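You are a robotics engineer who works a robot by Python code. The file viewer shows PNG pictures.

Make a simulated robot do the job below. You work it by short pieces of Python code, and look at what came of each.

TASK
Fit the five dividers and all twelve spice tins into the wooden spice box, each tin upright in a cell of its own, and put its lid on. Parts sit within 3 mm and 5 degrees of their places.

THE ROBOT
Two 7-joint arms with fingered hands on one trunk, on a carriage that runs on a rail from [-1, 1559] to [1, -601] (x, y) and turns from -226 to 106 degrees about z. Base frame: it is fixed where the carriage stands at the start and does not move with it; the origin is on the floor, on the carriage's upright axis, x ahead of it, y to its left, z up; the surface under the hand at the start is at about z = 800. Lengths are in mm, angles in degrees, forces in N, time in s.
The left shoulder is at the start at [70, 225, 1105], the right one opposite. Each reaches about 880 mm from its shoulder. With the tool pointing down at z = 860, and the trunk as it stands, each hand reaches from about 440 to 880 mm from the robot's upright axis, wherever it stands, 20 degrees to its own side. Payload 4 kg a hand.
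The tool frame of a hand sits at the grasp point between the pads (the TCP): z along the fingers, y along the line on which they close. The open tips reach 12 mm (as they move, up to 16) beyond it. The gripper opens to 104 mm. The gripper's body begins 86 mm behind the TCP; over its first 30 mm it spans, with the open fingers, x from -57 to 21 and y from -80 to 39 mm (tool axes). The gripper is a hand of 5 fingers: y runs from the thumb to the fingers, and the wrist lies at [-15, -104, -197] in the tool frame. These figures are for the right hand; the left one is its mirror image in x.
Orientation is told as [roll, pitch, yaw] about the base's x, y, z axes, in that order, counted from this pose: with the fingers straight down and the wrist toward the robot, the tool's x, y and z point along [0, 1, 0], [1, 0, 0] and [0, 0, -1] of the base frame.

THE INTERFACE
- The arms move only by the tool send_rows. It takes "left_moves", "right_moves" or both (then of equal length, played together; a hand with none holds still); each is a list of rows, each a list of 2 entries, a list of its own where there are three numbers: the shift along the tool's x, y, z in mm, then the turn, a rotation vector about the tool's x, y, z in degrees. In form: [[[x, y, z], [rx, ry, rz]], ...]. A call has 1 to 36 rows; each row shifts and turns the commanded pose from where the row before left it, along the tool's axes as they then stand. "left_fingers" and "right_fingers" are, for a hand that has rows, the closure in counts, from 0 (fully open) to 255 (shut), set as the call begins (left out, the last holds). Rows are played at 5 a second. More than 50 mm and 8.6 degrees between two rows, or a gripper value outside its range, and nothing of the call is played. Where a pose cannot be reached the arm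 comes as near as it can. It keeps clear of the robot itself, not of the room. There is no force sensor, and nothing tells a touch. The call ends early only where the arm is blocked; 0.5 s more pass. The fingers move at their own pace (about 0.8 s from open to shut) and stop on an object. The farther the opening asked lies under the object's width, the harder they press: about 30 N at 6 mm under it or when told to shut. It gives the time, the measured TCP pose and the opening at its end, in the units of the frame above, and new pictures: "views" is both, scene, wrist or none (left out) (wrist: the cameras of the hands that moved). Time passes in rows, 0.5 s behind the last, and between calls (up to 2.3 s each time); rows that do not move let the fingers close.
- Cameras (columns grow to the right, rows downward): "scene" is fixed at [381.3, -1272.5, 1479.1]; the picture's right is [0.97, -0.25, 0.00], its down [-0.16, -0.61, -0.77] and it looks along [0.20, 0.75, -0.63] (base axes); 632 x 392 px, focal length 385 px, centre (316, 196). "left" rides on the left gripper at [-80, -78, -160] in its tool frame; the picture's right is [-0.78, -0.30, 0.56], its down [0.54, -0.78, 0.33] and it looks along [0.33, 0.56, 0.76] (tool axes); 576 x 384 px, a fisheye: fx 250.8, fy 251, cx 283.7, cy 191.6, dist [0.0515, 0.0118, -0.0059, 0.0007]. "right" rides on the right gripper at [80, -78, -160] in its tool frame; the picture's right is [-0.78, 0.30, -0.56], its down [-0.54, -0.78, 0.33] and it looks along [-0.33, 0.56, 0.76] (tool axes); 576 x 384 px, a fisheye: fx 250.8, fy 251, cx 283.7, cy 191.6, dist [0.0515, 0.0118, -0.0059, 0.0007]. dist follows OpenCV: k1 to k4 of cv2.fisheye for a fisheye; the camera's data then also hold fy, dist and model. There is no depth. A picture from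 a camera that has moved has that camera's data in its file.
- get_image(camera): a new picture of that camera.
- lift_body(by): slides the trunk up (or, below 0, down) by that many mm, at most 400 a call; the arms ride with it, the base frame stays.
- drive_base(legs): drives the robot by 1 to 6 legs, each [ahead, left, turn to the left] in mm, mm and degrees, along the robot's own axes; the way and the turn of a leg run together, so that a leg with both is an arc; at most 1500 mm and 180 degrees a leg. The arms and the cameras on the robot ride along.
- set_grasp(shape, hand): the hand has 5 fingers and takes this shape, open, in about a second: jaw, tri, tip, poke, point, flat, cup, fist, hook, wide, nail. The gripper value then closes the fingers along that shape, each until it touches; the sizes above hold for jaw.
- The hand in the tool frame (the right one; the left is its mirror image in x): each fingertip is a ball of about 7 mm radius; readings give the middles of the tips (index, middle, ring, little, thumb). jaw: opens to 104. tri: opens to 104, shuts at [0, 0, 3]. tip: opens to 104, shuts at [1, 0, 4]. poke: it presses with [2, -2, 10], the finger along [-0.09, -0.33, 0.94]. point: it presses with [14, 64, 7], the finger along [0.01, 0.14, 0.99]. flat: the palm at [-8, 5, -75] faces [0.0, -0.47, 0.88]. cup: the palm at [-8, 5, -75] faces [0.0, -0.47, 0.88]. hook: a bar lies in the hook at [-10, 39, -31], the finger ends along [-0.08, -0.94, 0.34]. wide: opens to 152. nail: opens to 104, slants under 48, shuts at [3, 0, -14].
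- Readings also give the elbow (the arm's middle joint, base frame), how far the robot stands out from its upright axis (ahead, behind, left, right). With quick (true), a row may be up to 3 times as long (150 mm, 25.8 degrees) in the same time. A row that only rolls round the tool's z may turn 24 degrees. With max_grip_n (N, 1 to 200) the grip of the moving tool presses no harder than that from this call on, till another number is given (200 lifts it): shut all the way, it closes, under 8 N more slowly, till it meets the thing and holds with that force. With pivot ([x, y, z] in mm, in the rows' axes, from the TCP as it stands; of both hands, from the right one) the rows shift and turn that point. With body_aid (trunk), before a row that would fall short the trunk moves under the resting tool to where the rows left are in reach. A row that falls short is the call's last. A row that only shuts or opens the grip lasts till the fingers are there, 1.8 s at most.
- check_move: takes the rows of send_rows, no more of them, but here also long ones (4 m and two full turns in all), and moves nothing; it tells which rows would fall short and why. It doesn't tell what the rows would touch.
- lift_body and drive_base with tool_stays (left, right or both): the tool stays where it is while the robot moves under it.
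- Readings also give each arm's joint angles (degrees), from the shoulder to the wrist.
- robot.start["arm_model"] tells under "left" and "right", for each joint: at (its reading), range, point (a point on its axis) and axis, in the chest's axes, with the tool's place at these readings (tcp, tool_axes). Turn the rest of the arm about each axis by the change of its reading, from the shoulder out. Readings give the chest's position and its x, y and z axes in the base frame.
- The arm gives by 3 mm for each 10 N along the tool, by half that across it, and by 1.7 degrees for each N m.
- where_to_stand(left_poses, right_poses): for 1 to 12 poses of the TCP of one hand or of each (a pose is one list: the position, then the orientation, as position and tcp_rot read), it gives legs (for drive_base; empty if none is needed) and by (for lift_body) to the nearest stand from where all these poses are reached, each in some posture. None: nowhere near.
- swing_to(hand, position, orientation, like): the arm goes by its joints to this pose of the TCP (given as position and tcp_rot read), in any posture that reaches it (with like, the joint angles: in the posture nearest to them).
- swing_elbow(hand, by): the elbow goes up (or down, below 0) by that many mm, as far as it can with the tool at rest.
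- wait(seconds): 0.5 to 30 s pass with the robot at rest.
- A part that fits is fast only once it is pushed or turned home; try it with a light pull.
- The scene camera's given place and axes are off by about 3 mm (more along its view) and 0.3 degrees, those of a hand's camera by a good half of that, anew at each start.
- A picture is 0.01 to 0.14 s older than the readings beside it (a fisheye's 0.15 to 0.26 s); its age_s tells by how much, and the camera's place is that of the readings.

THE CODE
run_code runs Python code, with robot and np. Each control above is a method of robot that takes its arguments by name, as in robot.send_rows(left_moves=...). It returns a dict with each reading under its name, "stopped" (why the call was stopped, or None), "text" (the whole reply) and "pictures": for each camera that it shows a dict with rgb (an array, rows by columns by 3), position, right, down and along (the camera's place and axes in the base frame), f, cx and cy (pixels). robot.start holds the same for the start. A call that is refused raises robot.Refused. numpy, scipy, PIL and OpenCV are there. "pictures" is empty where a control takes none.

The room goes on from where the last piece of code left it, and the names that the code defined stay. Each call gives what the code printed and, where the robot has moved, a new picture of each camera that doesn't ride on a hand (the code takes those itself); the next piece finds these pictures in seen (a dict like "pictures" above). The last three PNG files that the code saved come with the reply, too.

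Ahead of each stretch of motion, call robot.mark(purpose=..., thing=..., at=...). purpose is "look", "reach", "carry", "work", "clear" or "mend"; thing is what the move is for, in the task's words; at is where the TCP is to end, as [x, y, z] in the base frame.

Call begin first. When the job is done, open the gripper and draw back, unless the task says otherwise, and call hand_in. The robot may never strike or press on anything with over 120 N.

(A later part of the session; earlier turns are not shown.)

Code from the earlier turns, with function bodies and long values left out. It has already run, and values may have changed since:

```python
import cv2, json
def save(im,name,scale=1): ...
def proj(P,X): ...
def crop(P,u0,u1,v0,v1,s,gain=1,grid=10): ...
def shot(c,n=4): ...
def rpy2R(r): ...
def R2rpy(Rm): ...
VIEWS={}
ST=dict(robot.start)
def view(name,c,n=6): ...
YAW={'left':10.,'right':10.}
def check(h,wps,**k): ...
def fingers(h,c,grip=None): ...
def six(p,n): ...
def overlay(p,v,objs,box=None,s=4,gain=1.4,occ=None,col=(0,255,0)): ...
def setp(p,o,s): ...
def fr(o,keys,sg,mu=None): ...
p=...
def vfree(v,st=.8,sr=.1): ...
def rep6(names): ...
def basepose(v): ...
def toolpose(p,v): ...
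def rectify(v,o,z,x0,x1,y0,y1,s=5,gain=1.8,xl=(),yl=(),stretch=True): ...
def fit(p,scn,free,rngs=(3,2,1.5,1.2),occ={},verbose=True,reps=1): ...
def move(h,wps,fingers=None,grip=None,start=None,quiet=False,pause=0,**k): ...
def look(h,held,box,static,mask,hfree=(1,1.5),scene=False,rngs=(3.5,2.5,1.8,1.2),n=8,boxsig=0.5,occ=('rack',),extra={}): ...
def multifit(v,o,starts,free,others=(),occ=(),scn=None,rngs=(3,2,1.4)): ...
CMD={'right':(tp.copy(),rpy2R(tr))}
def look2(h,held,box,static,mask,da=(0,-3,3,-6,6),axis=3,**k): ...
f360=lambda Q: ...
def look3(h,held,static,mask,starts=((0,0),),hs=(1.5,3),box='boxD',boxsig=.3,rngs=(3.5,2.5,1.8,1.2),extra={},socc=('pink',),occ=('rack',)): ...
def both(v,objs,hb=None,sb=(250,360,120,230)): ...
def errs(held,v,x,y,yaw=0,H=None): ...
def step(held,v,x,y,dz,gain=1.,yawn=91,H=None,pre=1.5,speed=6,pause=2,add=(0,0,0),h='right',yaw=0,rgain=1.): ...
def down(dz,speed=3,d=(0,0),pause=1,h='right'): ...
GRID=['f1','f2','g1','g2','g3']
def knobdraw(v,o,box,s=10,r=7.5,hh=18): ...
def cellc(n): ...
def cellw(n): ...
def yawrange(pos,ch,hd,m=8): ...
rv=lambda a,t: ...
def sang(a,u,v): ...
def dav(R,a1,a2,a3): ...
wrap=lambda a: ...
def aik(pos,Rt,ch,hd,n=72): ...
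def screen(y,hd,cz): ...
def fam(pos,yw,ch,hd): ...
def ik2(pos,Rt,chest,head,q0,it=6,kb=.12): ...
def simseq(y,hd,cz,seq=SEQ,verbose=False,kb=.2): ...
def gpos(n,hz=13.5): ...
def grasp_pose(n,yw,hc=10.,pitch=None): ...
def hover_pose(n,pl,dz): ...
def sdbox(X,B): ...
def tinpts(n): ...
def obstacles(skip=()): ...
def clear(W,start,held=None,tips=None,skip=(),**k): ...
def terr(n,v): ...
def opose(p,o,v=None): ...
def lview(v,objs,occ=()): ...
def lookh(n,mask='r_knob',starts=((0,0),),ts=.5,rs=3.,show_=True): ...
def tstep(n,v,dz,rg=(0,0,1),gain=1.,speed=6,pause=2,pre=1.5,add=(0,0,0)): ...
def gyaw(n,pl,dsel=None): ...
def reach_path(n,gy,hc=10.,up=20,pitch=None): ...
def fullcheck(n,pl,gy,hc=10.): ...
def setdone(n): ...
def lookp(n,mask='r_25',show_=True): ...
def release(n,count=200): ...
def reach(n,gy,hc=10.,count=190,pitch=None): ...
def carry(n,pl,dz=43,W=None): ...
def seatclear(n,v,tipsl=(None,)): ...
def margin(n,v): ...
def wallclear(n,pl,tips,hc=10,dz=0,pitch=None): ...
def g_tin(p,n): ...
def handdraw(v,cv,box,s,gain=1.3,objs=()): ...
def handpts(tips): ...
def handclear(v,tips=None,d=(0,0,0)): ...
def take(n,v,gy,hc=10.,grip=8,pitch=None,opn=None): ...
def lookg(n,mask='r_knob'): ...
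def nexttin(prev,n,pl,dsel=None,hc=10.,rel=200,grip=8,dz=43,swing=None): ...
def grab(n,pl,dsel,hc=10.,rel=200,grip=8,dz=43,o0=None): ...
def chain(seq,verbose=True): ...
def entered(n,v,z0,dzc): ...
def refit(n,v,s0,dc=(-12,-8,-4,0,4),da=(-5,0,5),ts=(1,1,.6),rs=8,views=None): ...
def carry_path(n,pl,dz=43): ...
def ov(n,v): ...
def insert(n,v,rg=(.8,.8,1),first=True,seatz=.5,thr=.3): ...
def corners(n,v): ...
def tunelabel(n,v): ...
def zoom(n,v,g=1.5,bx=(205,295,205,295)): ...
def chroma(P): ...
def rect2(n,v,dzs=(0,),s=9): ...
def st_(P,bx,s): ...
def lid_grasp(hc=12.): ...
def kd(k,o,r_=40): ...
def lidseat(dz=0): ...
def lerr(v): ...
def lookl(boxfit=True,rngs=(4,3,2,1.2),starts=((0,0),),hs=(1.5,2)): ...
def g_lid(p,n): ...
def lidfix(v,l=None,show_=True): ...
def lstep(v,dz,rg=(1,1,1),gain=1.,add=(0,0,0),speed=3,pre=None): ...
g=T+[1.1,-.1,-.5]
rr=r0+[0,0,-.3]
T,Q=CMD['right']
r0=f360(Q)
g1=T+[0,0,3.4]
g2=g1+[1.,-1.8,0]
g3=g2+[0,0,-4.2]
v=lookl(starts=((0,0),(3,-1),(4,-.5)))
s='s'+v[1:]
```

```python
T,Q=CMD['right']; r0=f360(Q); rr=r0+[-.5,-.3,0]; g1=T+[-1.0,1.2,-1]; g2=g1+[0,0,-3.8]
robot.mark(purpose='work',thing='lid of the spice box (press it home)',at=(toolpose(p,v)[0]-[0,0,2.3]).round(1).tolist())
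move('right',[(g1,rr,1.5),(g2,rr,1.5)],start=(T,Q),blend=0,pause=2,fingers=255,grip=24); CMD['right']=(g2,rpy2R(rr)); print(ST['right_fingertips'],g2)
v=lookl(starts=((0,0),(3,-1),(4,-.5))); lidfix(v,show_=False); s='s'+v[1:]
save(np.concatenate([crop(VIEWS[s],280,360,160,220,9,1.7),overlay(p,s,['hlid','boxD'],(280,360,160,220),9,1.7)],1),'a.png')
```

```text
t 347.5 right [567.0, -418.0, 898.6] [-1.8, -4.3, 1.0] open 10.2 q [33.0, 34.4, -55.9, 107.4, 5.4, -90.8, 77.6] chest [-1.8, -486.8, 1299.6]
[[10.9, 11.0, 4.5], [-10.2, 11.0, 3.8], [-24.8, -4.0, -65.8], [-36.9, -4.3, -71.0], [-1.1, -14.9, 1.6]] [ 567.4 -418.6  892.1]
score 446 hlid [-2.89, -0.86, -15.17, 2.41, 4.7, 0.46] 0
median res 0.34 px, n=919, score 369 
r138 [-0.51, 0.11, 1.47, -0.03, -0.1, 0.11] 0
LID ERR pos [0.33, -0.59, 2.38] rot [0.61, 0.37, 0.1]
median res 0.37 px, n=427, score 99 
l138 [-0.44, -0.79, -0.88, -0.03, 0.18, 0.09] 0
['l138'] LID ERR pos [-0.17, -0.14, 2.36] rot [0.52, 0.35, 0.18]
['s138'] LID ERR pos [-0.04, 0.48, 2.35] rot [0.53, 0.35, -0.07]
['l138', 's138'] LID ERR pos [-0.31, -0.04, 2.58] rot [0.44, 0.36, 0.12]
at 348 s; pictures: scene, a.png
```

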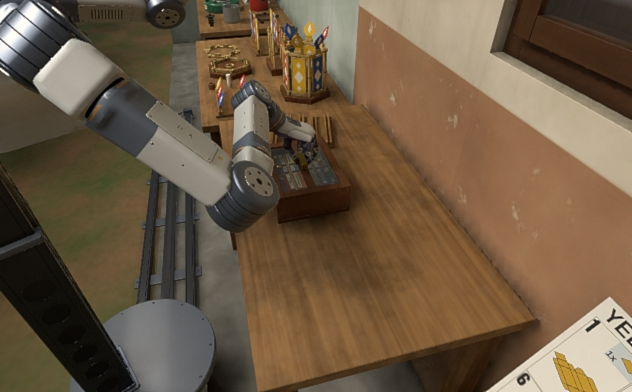

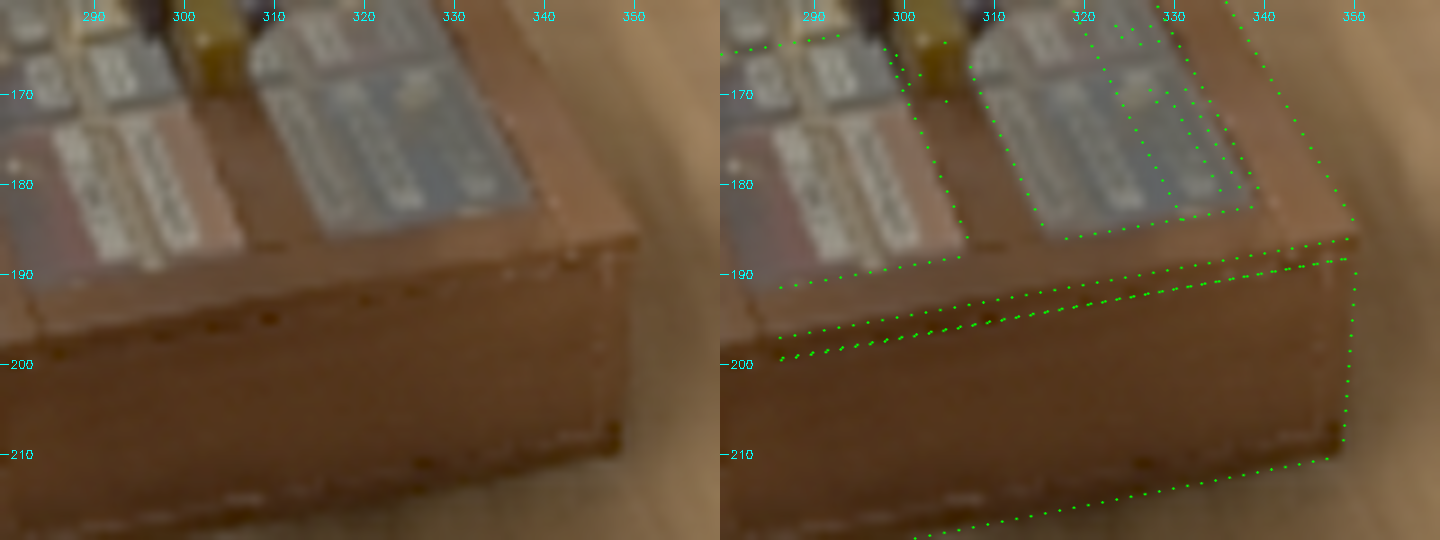

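```python
l='l'+v[1:]; h0=six(p,'hlid')
for k,c_ in((s,'scene'),(l,'left')): VIEWS[k]['rgb']=shot(c_,24)['rgb']
for vs in([l,s],[s],[l]):
    for st0 in((0,0,0),(-2.3,-.6,-.37)):
        q=h0.copy(); q[2:5]+=st0; setp(p,'hlid',q)
        obs,sd=fit(p,{k:['hlid'] for k in vs},{**{'hlid.'+k:(h0[i],2 if len(vs)>1 else .7) for i,k in enumerate('xy')},'hlid.z':(None,5),**fr('hlid','ab',2),'hlid.c':(None,1)},rngs=(1.5,1.2,1.0),reps=3,occ={k:['boxD'] for k in vs},verbose=False); print(vs,round(fit.score),end=' '); lerr(v)
setp(p,'hlid',h0)
b0=six(p,'boxD'); zt0=p['zt']; vs=[k for k in('r57','r68','r75','r81','r88','r93','r106','r115','r120','r91','r54') ]
sv={k:six(p,k) for k in vs}; free={'boxD.z':(0,2),'boxD.a':(0,1),'boxD.b':(0,1),'zt':(None,2),'boxD.c':(None,.5),**fr('boxD','xy',1)}
for k in vs: free.update(vfree(k,1.,.12))
fit(p,{k:['boxD'] for k in vs+['s54','l54']},free,rngs=(1.8,1.2),occ={k:GRID for k in vs},reps=2); rep6(['boxD']); print(p['zt'])
setp(p,'boxD',b0); p['zt']=zt0
for k in vs: setp(p,k,sv[k])
im=crop(VIEWS[s],278,356,176,206,16,1.0).astype(np.float32); lo,hi=np.percentile(im,[.5,85]); save((np.clip((im-lo)/(hi-lo),0,1)*255).astype(np.uint8),'a.png')
```

```text
['l138', 's138'] 205 LID ERR pos [-0.23, -0.04, 2.26] rot [0.21, 0.29, 0.1]
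['l138', 's138'] 205 LID ERR pos [-0.24, -0.03, 2.17] rot [0.17, 0.27, 0.1]
['s138'] 67 LID ERR pos [0.09, -0.52, 2.19] rot [-0.03, 0.11, -0.2]
['s138'] 67 LID ERR pos [0.12, -0.51, 1.88] rot [-0.17, 0.02, -0.23]
['l138'] 139 LID ERR pos [-0.11, -0.17, 2.03] rot [0.3, 0.3, 0.15]
['l138'] 139 LID ERR pos [-0.13, -0.14, 1.78] rot [0.16, 0.23, 0.15]
median res 0.19 px, n=9280, score 5862 
boxD [564.24, -418.03, 0.21, 0.07, -0.05, 1.18] 0
75.10677055712482
at 348 s; pictures: a.png
```

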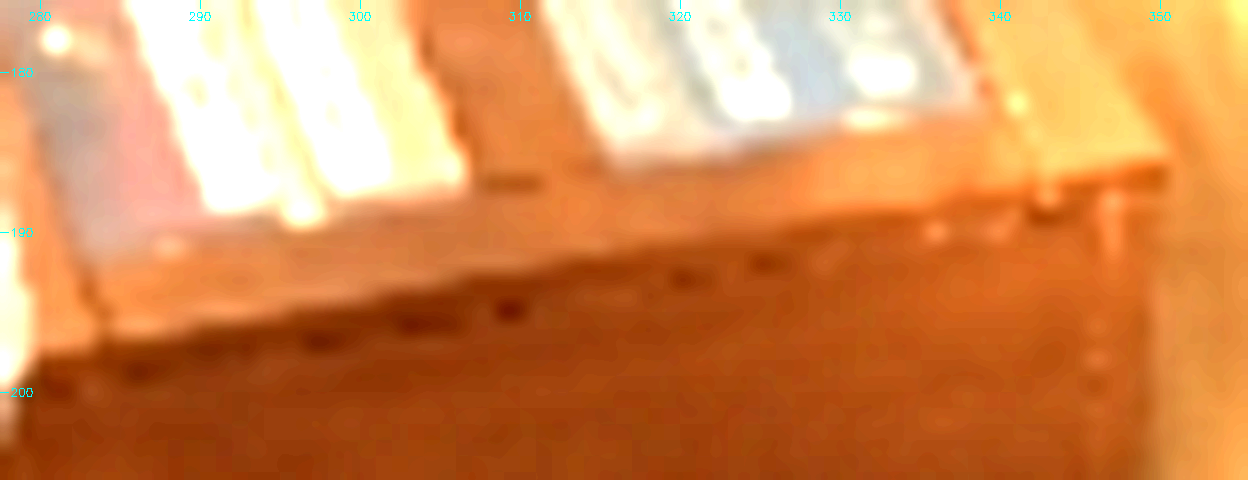

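```python
import inspect
print(CMD)
p=robot.get_image(camera='scene')
print(p['text'])
```

```text
{'right': (array([ 567.4, -418.6,  892.1]), array([[-0. ,  1. ,  0.1],
       [ 1. ,  0. , -0. ],
       [-0. ,  0.1, -1. ]]))}
taken
at 348 s; pictures: none, as the robot has not moved
```

```python
robot.mark(purpose='clear', thing='lid of the spice box', at=[500,-450,1060])
T,Q=CMD['right']; print(T,R2rpy(Q),YAW)
down(-6.5,speed=6,pause=0)
fingers('right',165,grip=200)
```

```text
[ 567.4 -418.6  892.1] [-2.  -4.2  0.7] {'left': 41.8, 'right': np.float64(1.0)}
t 348.1 right [565.6, -418.6, 899.5] [-1.9, -3.9, 1.1] open 10.1 q [33.1, 34.4, -55.7, 107.7, 5.7, -91.3, 77.3] chest [-0.2, -487.6, 1299.1]
t 350.2 right [565.9, -417.2, 897.8] [-1.9, -3.8, 1.0] open 38.3 q [32.9, 34.3, -55.8, 107.3, 5.5, -91.0, 77.4] chest [0.4, -486.6, 1299.3]
[[7.9, 25.4, 4.4], [-7.3, 26.3, 4.2], [-25.3, -6.6, -55.6], [-37.2, -8.5, -62.0], [-0.3, -26.4, 3.3]]
at 350 s; pictures: scene
```

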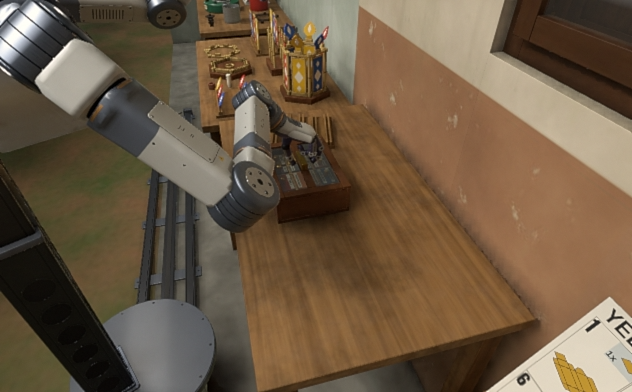

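```python
T,Q=CMD['right']
wps=[(T+[0,0,45],[-2,-4.2,0.7],90),((430,-470,1010),[0,-4,5])]
try:
    print(check('right',wps,start=CMD['right']))
except Exception as e: print(e)
```

```text
8 rows: every row is in reach
right fingertips at the last pose, as now bent (base frame): [[454.0, -461.0, 1007.0], [457.0, -477.0, 1007.0], [422.0, -497.0, 1063.0], [421.0, -510.0, 1070.0], [403.0, -474.0, 1004.0]]
{'stopped': None, 'text': 'every row is in reach\nright fingertips at the last pose, as now bent (base frame): [[454.0, -461.0, 1007.0], [457.0, -477.0, 1007.0], [422.0, -497.0, 1063.0], [421.0, -510.0, 1070.0], [403.0, -474.0, 1004.0]]', 'every row is in reach': '', 'right fingertips at the last pose, as now bent (base frame)': [[454.0, -461.0, 1007.0], [457.0, -477.0, 1007.0], [422.0, -497.0, 1063.0], [421.0, -510.0, 1070.0], [403.0, -474.0, 1004.0]], 'pictures': {}}
at 350 s; pictures: scene
```

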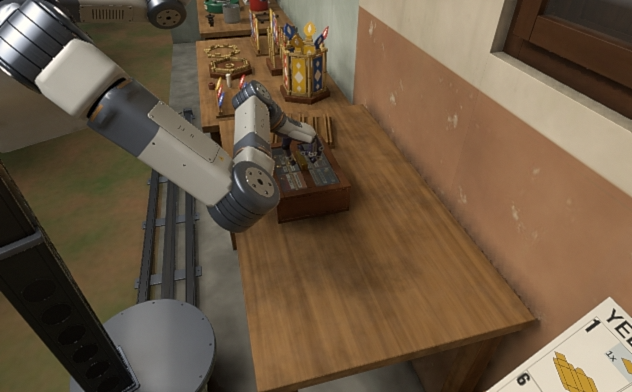

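```python
P0=view('r139','right',6)
robot.mark(purpose='clear', thing='lid of the spice box', at=[430,-470,1010])
move('right',wps,start=CMD['right'],pause=2)
from scipy.spatial.transform import Rotation as Rot
P1=view('r140','right',8); PS=view('sEnd','scene',12); PL=view('lEnd','left',8)
from PIL import Image
Image.fromarray(P1['rgb']).resize((1152,768),Image.LANCZOS).save('a.png')
save(crop(PS,250,380,110,240,7,1.8),'b.png')
Image.fromarray(PL['rgb']).resize((1152,768),Image.LANCZOS).save('c.png')
```

```text
t 352.3 right [430.5, -470.7, 1008.0] [-0.2, -4.0, 5.0] open 38.4 q [34.0, 43.1, -59.5, 143.7, 11.1, -115.3, 85.4] chest [0.7, -485.5, 1300.6]
at 352 s; pictures: scene, a.png, b.png, c.png
```

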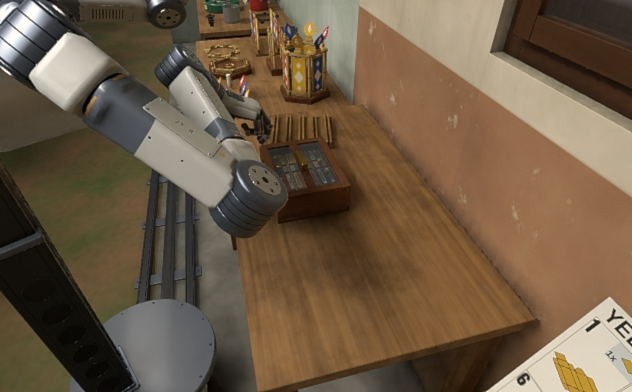

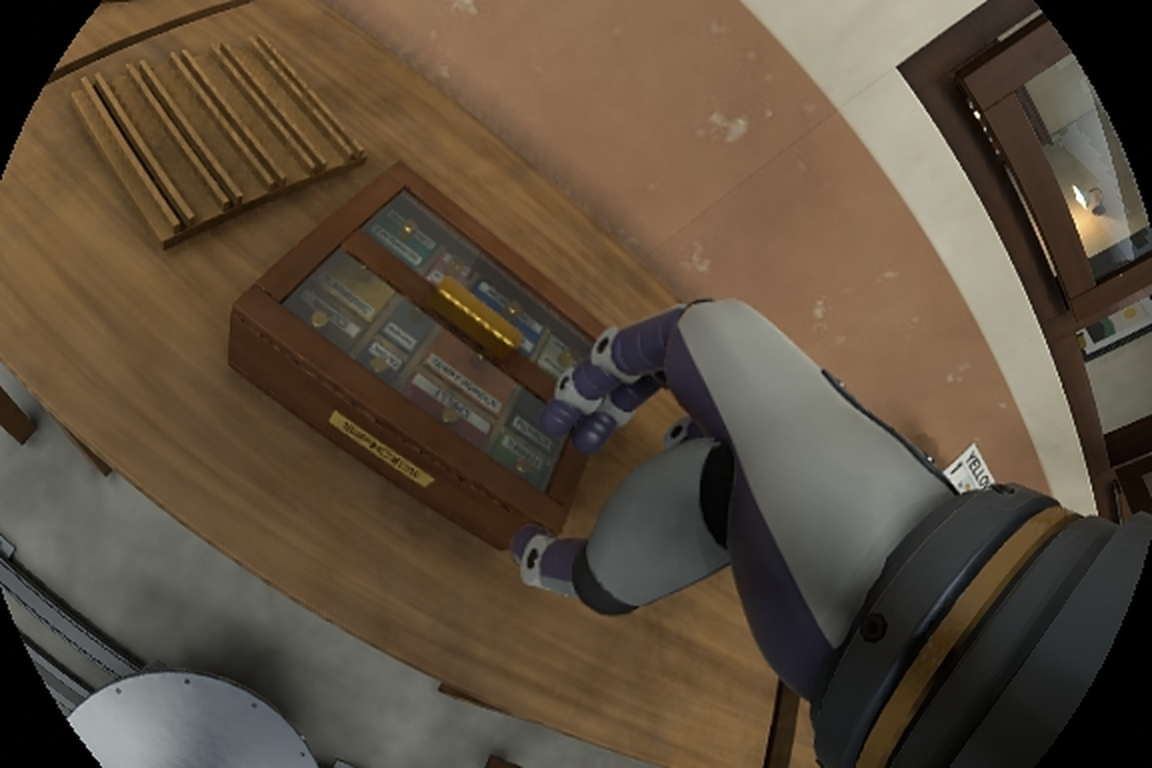

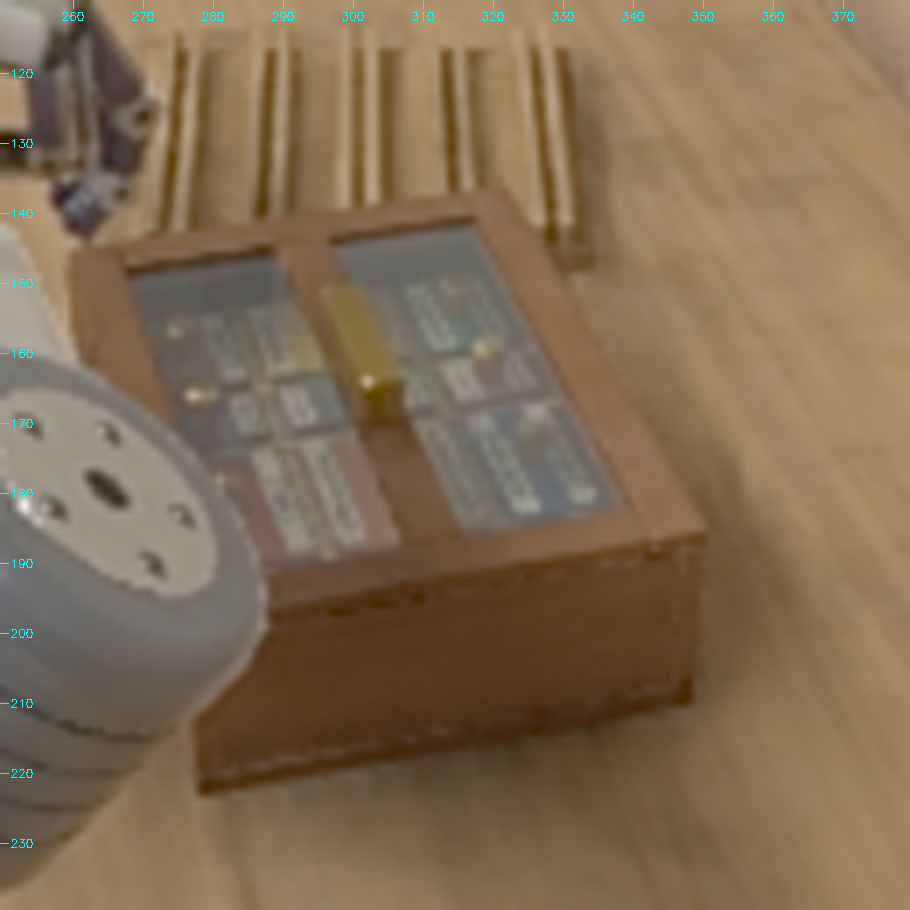

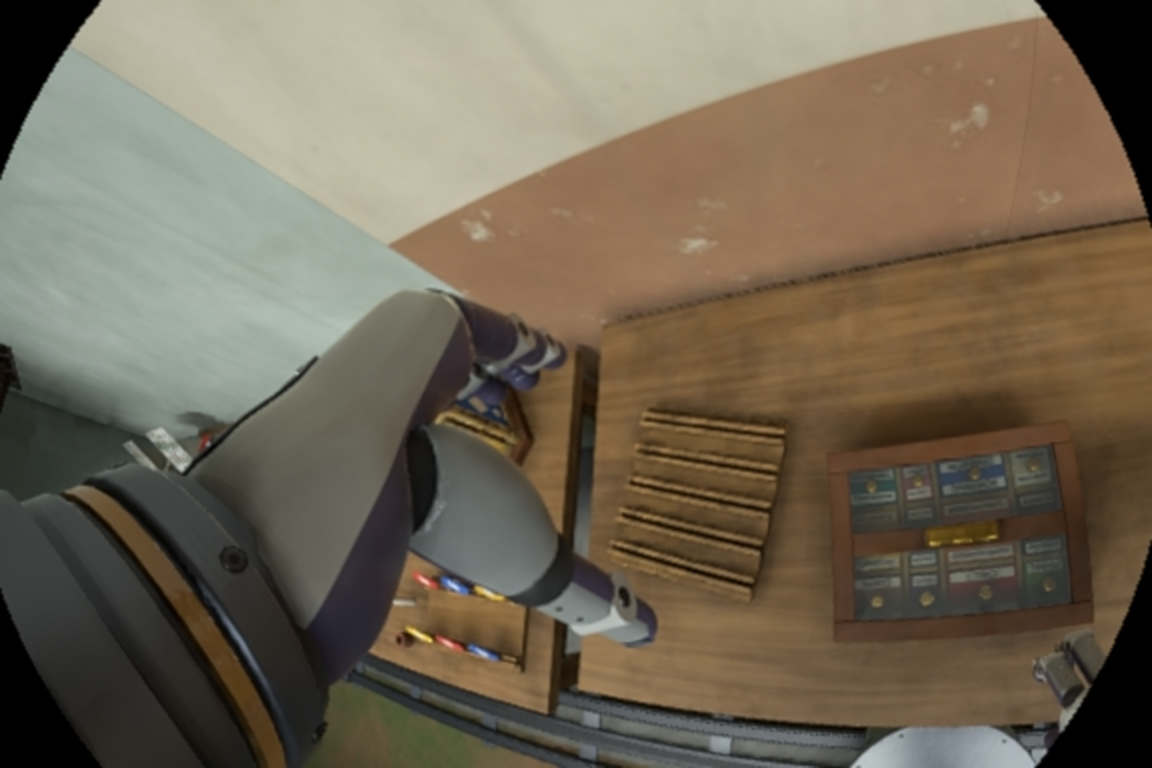

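```python
save(crop(P1,105,205,125,235,9,2.2),'a.png')
save(crop(P1,190,300,185,285,9,2.2),'b.png')
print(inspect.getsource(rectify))
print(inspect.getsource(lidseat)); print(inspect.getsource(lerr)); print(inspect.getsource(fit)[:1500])
```

```text
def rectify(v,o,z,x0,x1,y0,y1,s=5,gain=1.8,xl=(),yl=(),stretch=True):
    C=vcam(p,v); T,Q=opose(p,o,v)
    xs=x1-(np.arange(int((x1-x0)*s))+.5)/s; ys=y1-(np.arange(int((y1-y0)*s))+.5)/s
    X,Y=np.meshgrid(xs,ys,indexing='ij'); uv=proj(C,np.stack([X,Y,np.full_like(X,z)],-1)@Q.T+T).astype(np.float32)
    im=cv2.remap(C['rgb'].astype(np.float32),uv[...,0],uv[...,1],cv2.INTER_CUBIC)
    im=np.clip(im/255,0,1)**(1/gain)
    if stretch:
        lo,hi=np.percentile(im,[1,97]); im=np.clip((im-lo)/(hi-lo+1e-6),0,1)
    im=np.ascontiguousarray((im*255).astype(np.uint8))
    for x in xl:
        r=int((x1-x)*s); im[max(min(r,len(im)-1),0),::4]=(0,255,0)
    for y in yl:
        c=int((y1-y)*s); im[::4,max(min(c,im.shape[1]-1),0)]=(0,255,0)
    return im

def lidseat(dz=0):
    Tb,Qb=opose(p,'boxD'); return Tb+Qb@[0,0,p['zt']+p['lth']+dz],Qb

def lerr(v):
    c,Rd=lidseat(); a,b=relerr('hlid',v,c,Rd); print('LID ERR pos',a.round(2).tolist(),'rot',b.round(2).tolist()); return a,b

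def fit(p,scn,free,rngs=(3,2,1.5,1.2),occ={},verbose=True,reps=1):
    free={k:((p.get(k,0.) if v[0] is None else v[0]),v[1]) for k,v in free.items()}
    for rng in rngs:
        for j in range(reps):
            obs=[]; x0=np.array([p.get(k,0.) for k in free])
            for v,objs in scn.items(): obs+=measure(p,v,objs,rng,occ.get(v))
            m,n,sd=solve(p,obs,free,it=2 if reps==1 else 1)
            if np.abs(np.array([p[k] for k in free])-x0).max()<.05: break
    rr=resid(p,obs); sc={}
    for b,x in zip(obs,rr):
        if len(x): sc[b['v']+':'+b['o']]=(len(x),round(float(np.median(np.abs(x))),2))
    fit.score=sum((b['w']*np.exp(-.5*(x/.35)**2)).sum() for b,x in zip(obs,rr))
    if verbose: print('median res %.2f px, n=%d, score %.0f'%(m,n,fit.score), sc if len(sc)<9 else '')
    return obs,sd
at 352 s; pictures: a.png, b.png
```

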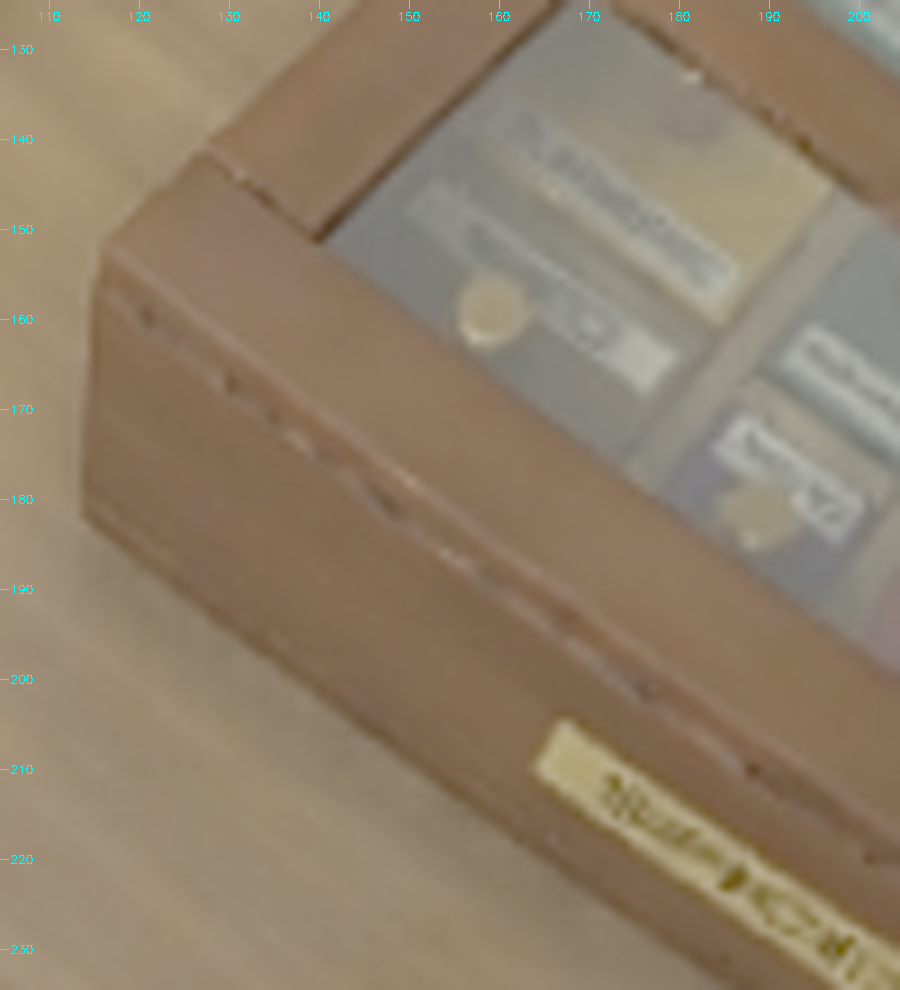

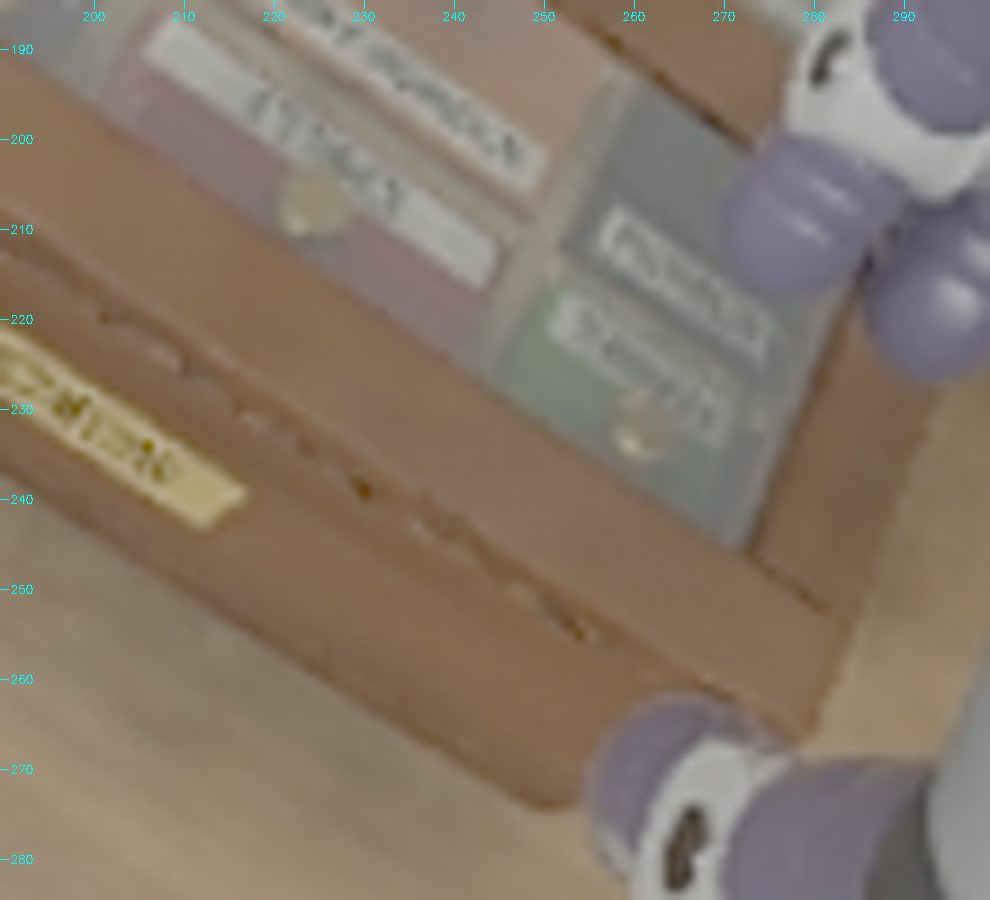

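```python
def face(P,A,B,z0,z1,s=4):
    A=np.array(A,float);B=np.array(B,float);L=np.linalg.norm(B-A)
    t=(np.arange(int(L*s))+.5)/s/L; zs=z1-(np.arange(int((z1-z0)*s))+.5)/s
    X=np.zeros((len(zs),len(t),3)); X[...,:2]=A+(B-A)*t[:,None]; X[...,2]=zs[:,None]
    uv=proj(P,X).astype(np.float32)
    im=cv2.remap(P['rgb'].astype(np.float32),uv[...,0],uv[...,1],cv2.INTER_CUBIC)
    return im,zs
c=np.array([564.8,-418.6]); a=np.radians(1.2); Rz=np.array([[np.cos(a),-np.sin(a)],[np.sin(a),np.cos(a)]])
w=lambda x,y: c+Rz@[x,y]
i1,zs=face(P1,w(-95.9,137),w(-95.9,-137),790,900)
i2,_=face(PS,w(-137,-127),w(137,-127),790,900)
im=np.vstack([i1,i2[:,:i1.shape[1]]]) if i2.shape[1]>=i1.shape[1] else np.vstack([i1[:,:i2.shape[1]],i2])
save((np.clip(im/255*2.0,0,1)**(1/1.3)*255).astype(np.uint8),'a.png')
for k in range(60,860,130):
    pr=i1[:,k:k+130].mean((1,2)); print(k,[ (round(z),round(float(v))) for z,v in zip(zs[40:140:6],pr[40:140:6])])
```

```text
60 [(890, 53), (888, 53), (887, 52), (885, 54), (884, 58), (882, 58), (881, 52), (879, 46), (878, 42), (876, 41), (875, 40), (873, 40), (872, 43), (870, 46), (869, 46), (867, 43), (866, 41)]
190 [(890, 47), (888, 46), (887, 46), (885, 49), (884, 54), (882, 56), (881, 52), (879, 44), (878, 41), (876, 40), (875, 39), (873, 39), (872, 43), (870, 46), (869, 44), (867, 41), (866, 39)]
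320 [(890, 46), (888, 46), (887, 46), (885, 48), (884, 52), (882, 51), (881, 45), (879, 39), (878, 36), (876, 36), (875, 38), (873, 41), (872, 45), (870, 47), (869, 44), (867, 39), (866, 36)]
450 [(890, 44), (888, 44), (887, 44), (885, 46), (884, 48), (882, 47), (881, 42), (879, 36), (878, 33), (876, 32), (875, 33), (873, 34), (872, 37), (870, 39), (869, 40), (867, 38), (866, 36)]
580 [(890, 40), (888, 40), (887, 41), (885, 43), (884, 45), (882, 44), (881, 40), (879, 34), (878, 31), (876, 31), (875, 32), (873, 34), (872, 37), (870, 39), (869, 38), (867, 36), (866, 35)]
710 [(890, 42), (888, 42), (887, 43), (885, 44), (884, 44), (882, 41), (881, 37), (879, 34), (878, 32), (876, 31), (875, 31), (873, 32), (872, 35), (870, 37), (869, 37), (867, 36), (866, 35)]
840 [(890, 40), (888, 40), (887, 41), (885, 42), (884, 43), (882, 41), (881, 37), (879, 34), (878, 31), (876, 31), (875, 32), (873, 33), (872, 33), (870, 34), (869, 35), (867, 36), (866, 36)]
at 352 s; pictures: a.png
```

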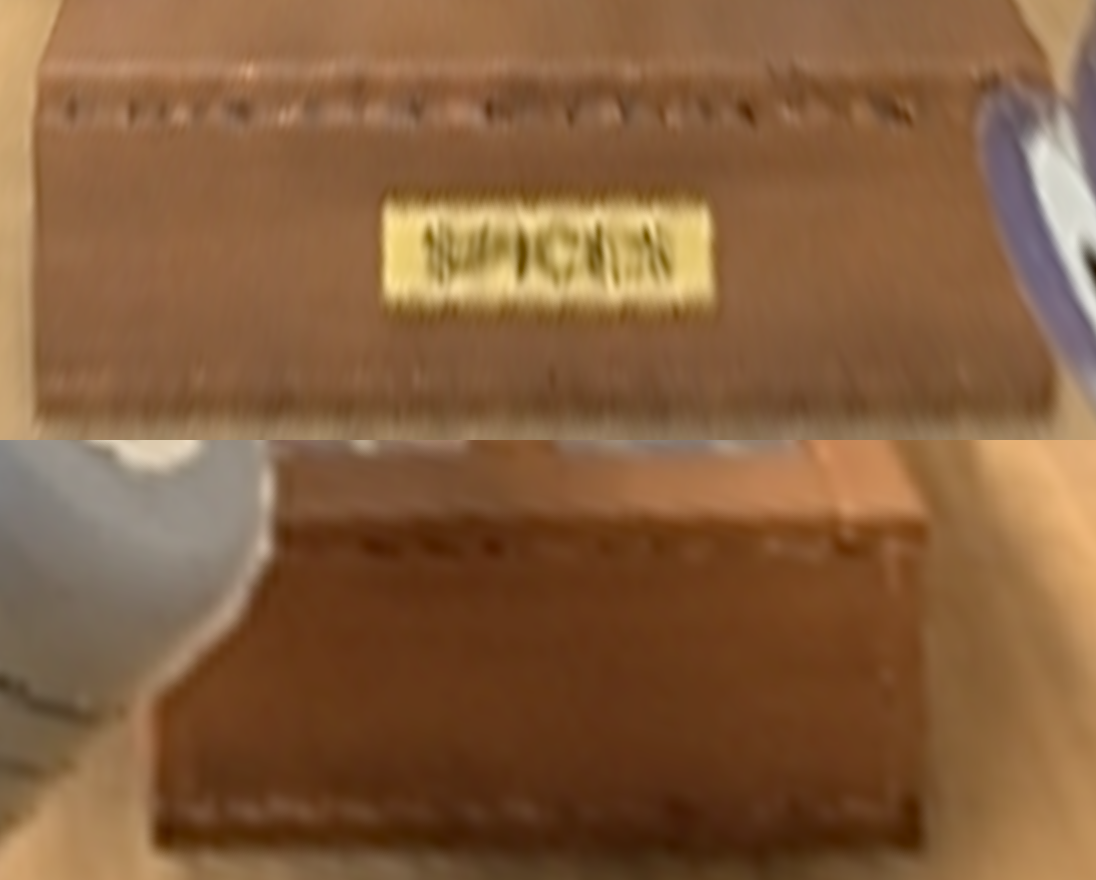

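Request:
hand_in()

```text
Handed in.
```

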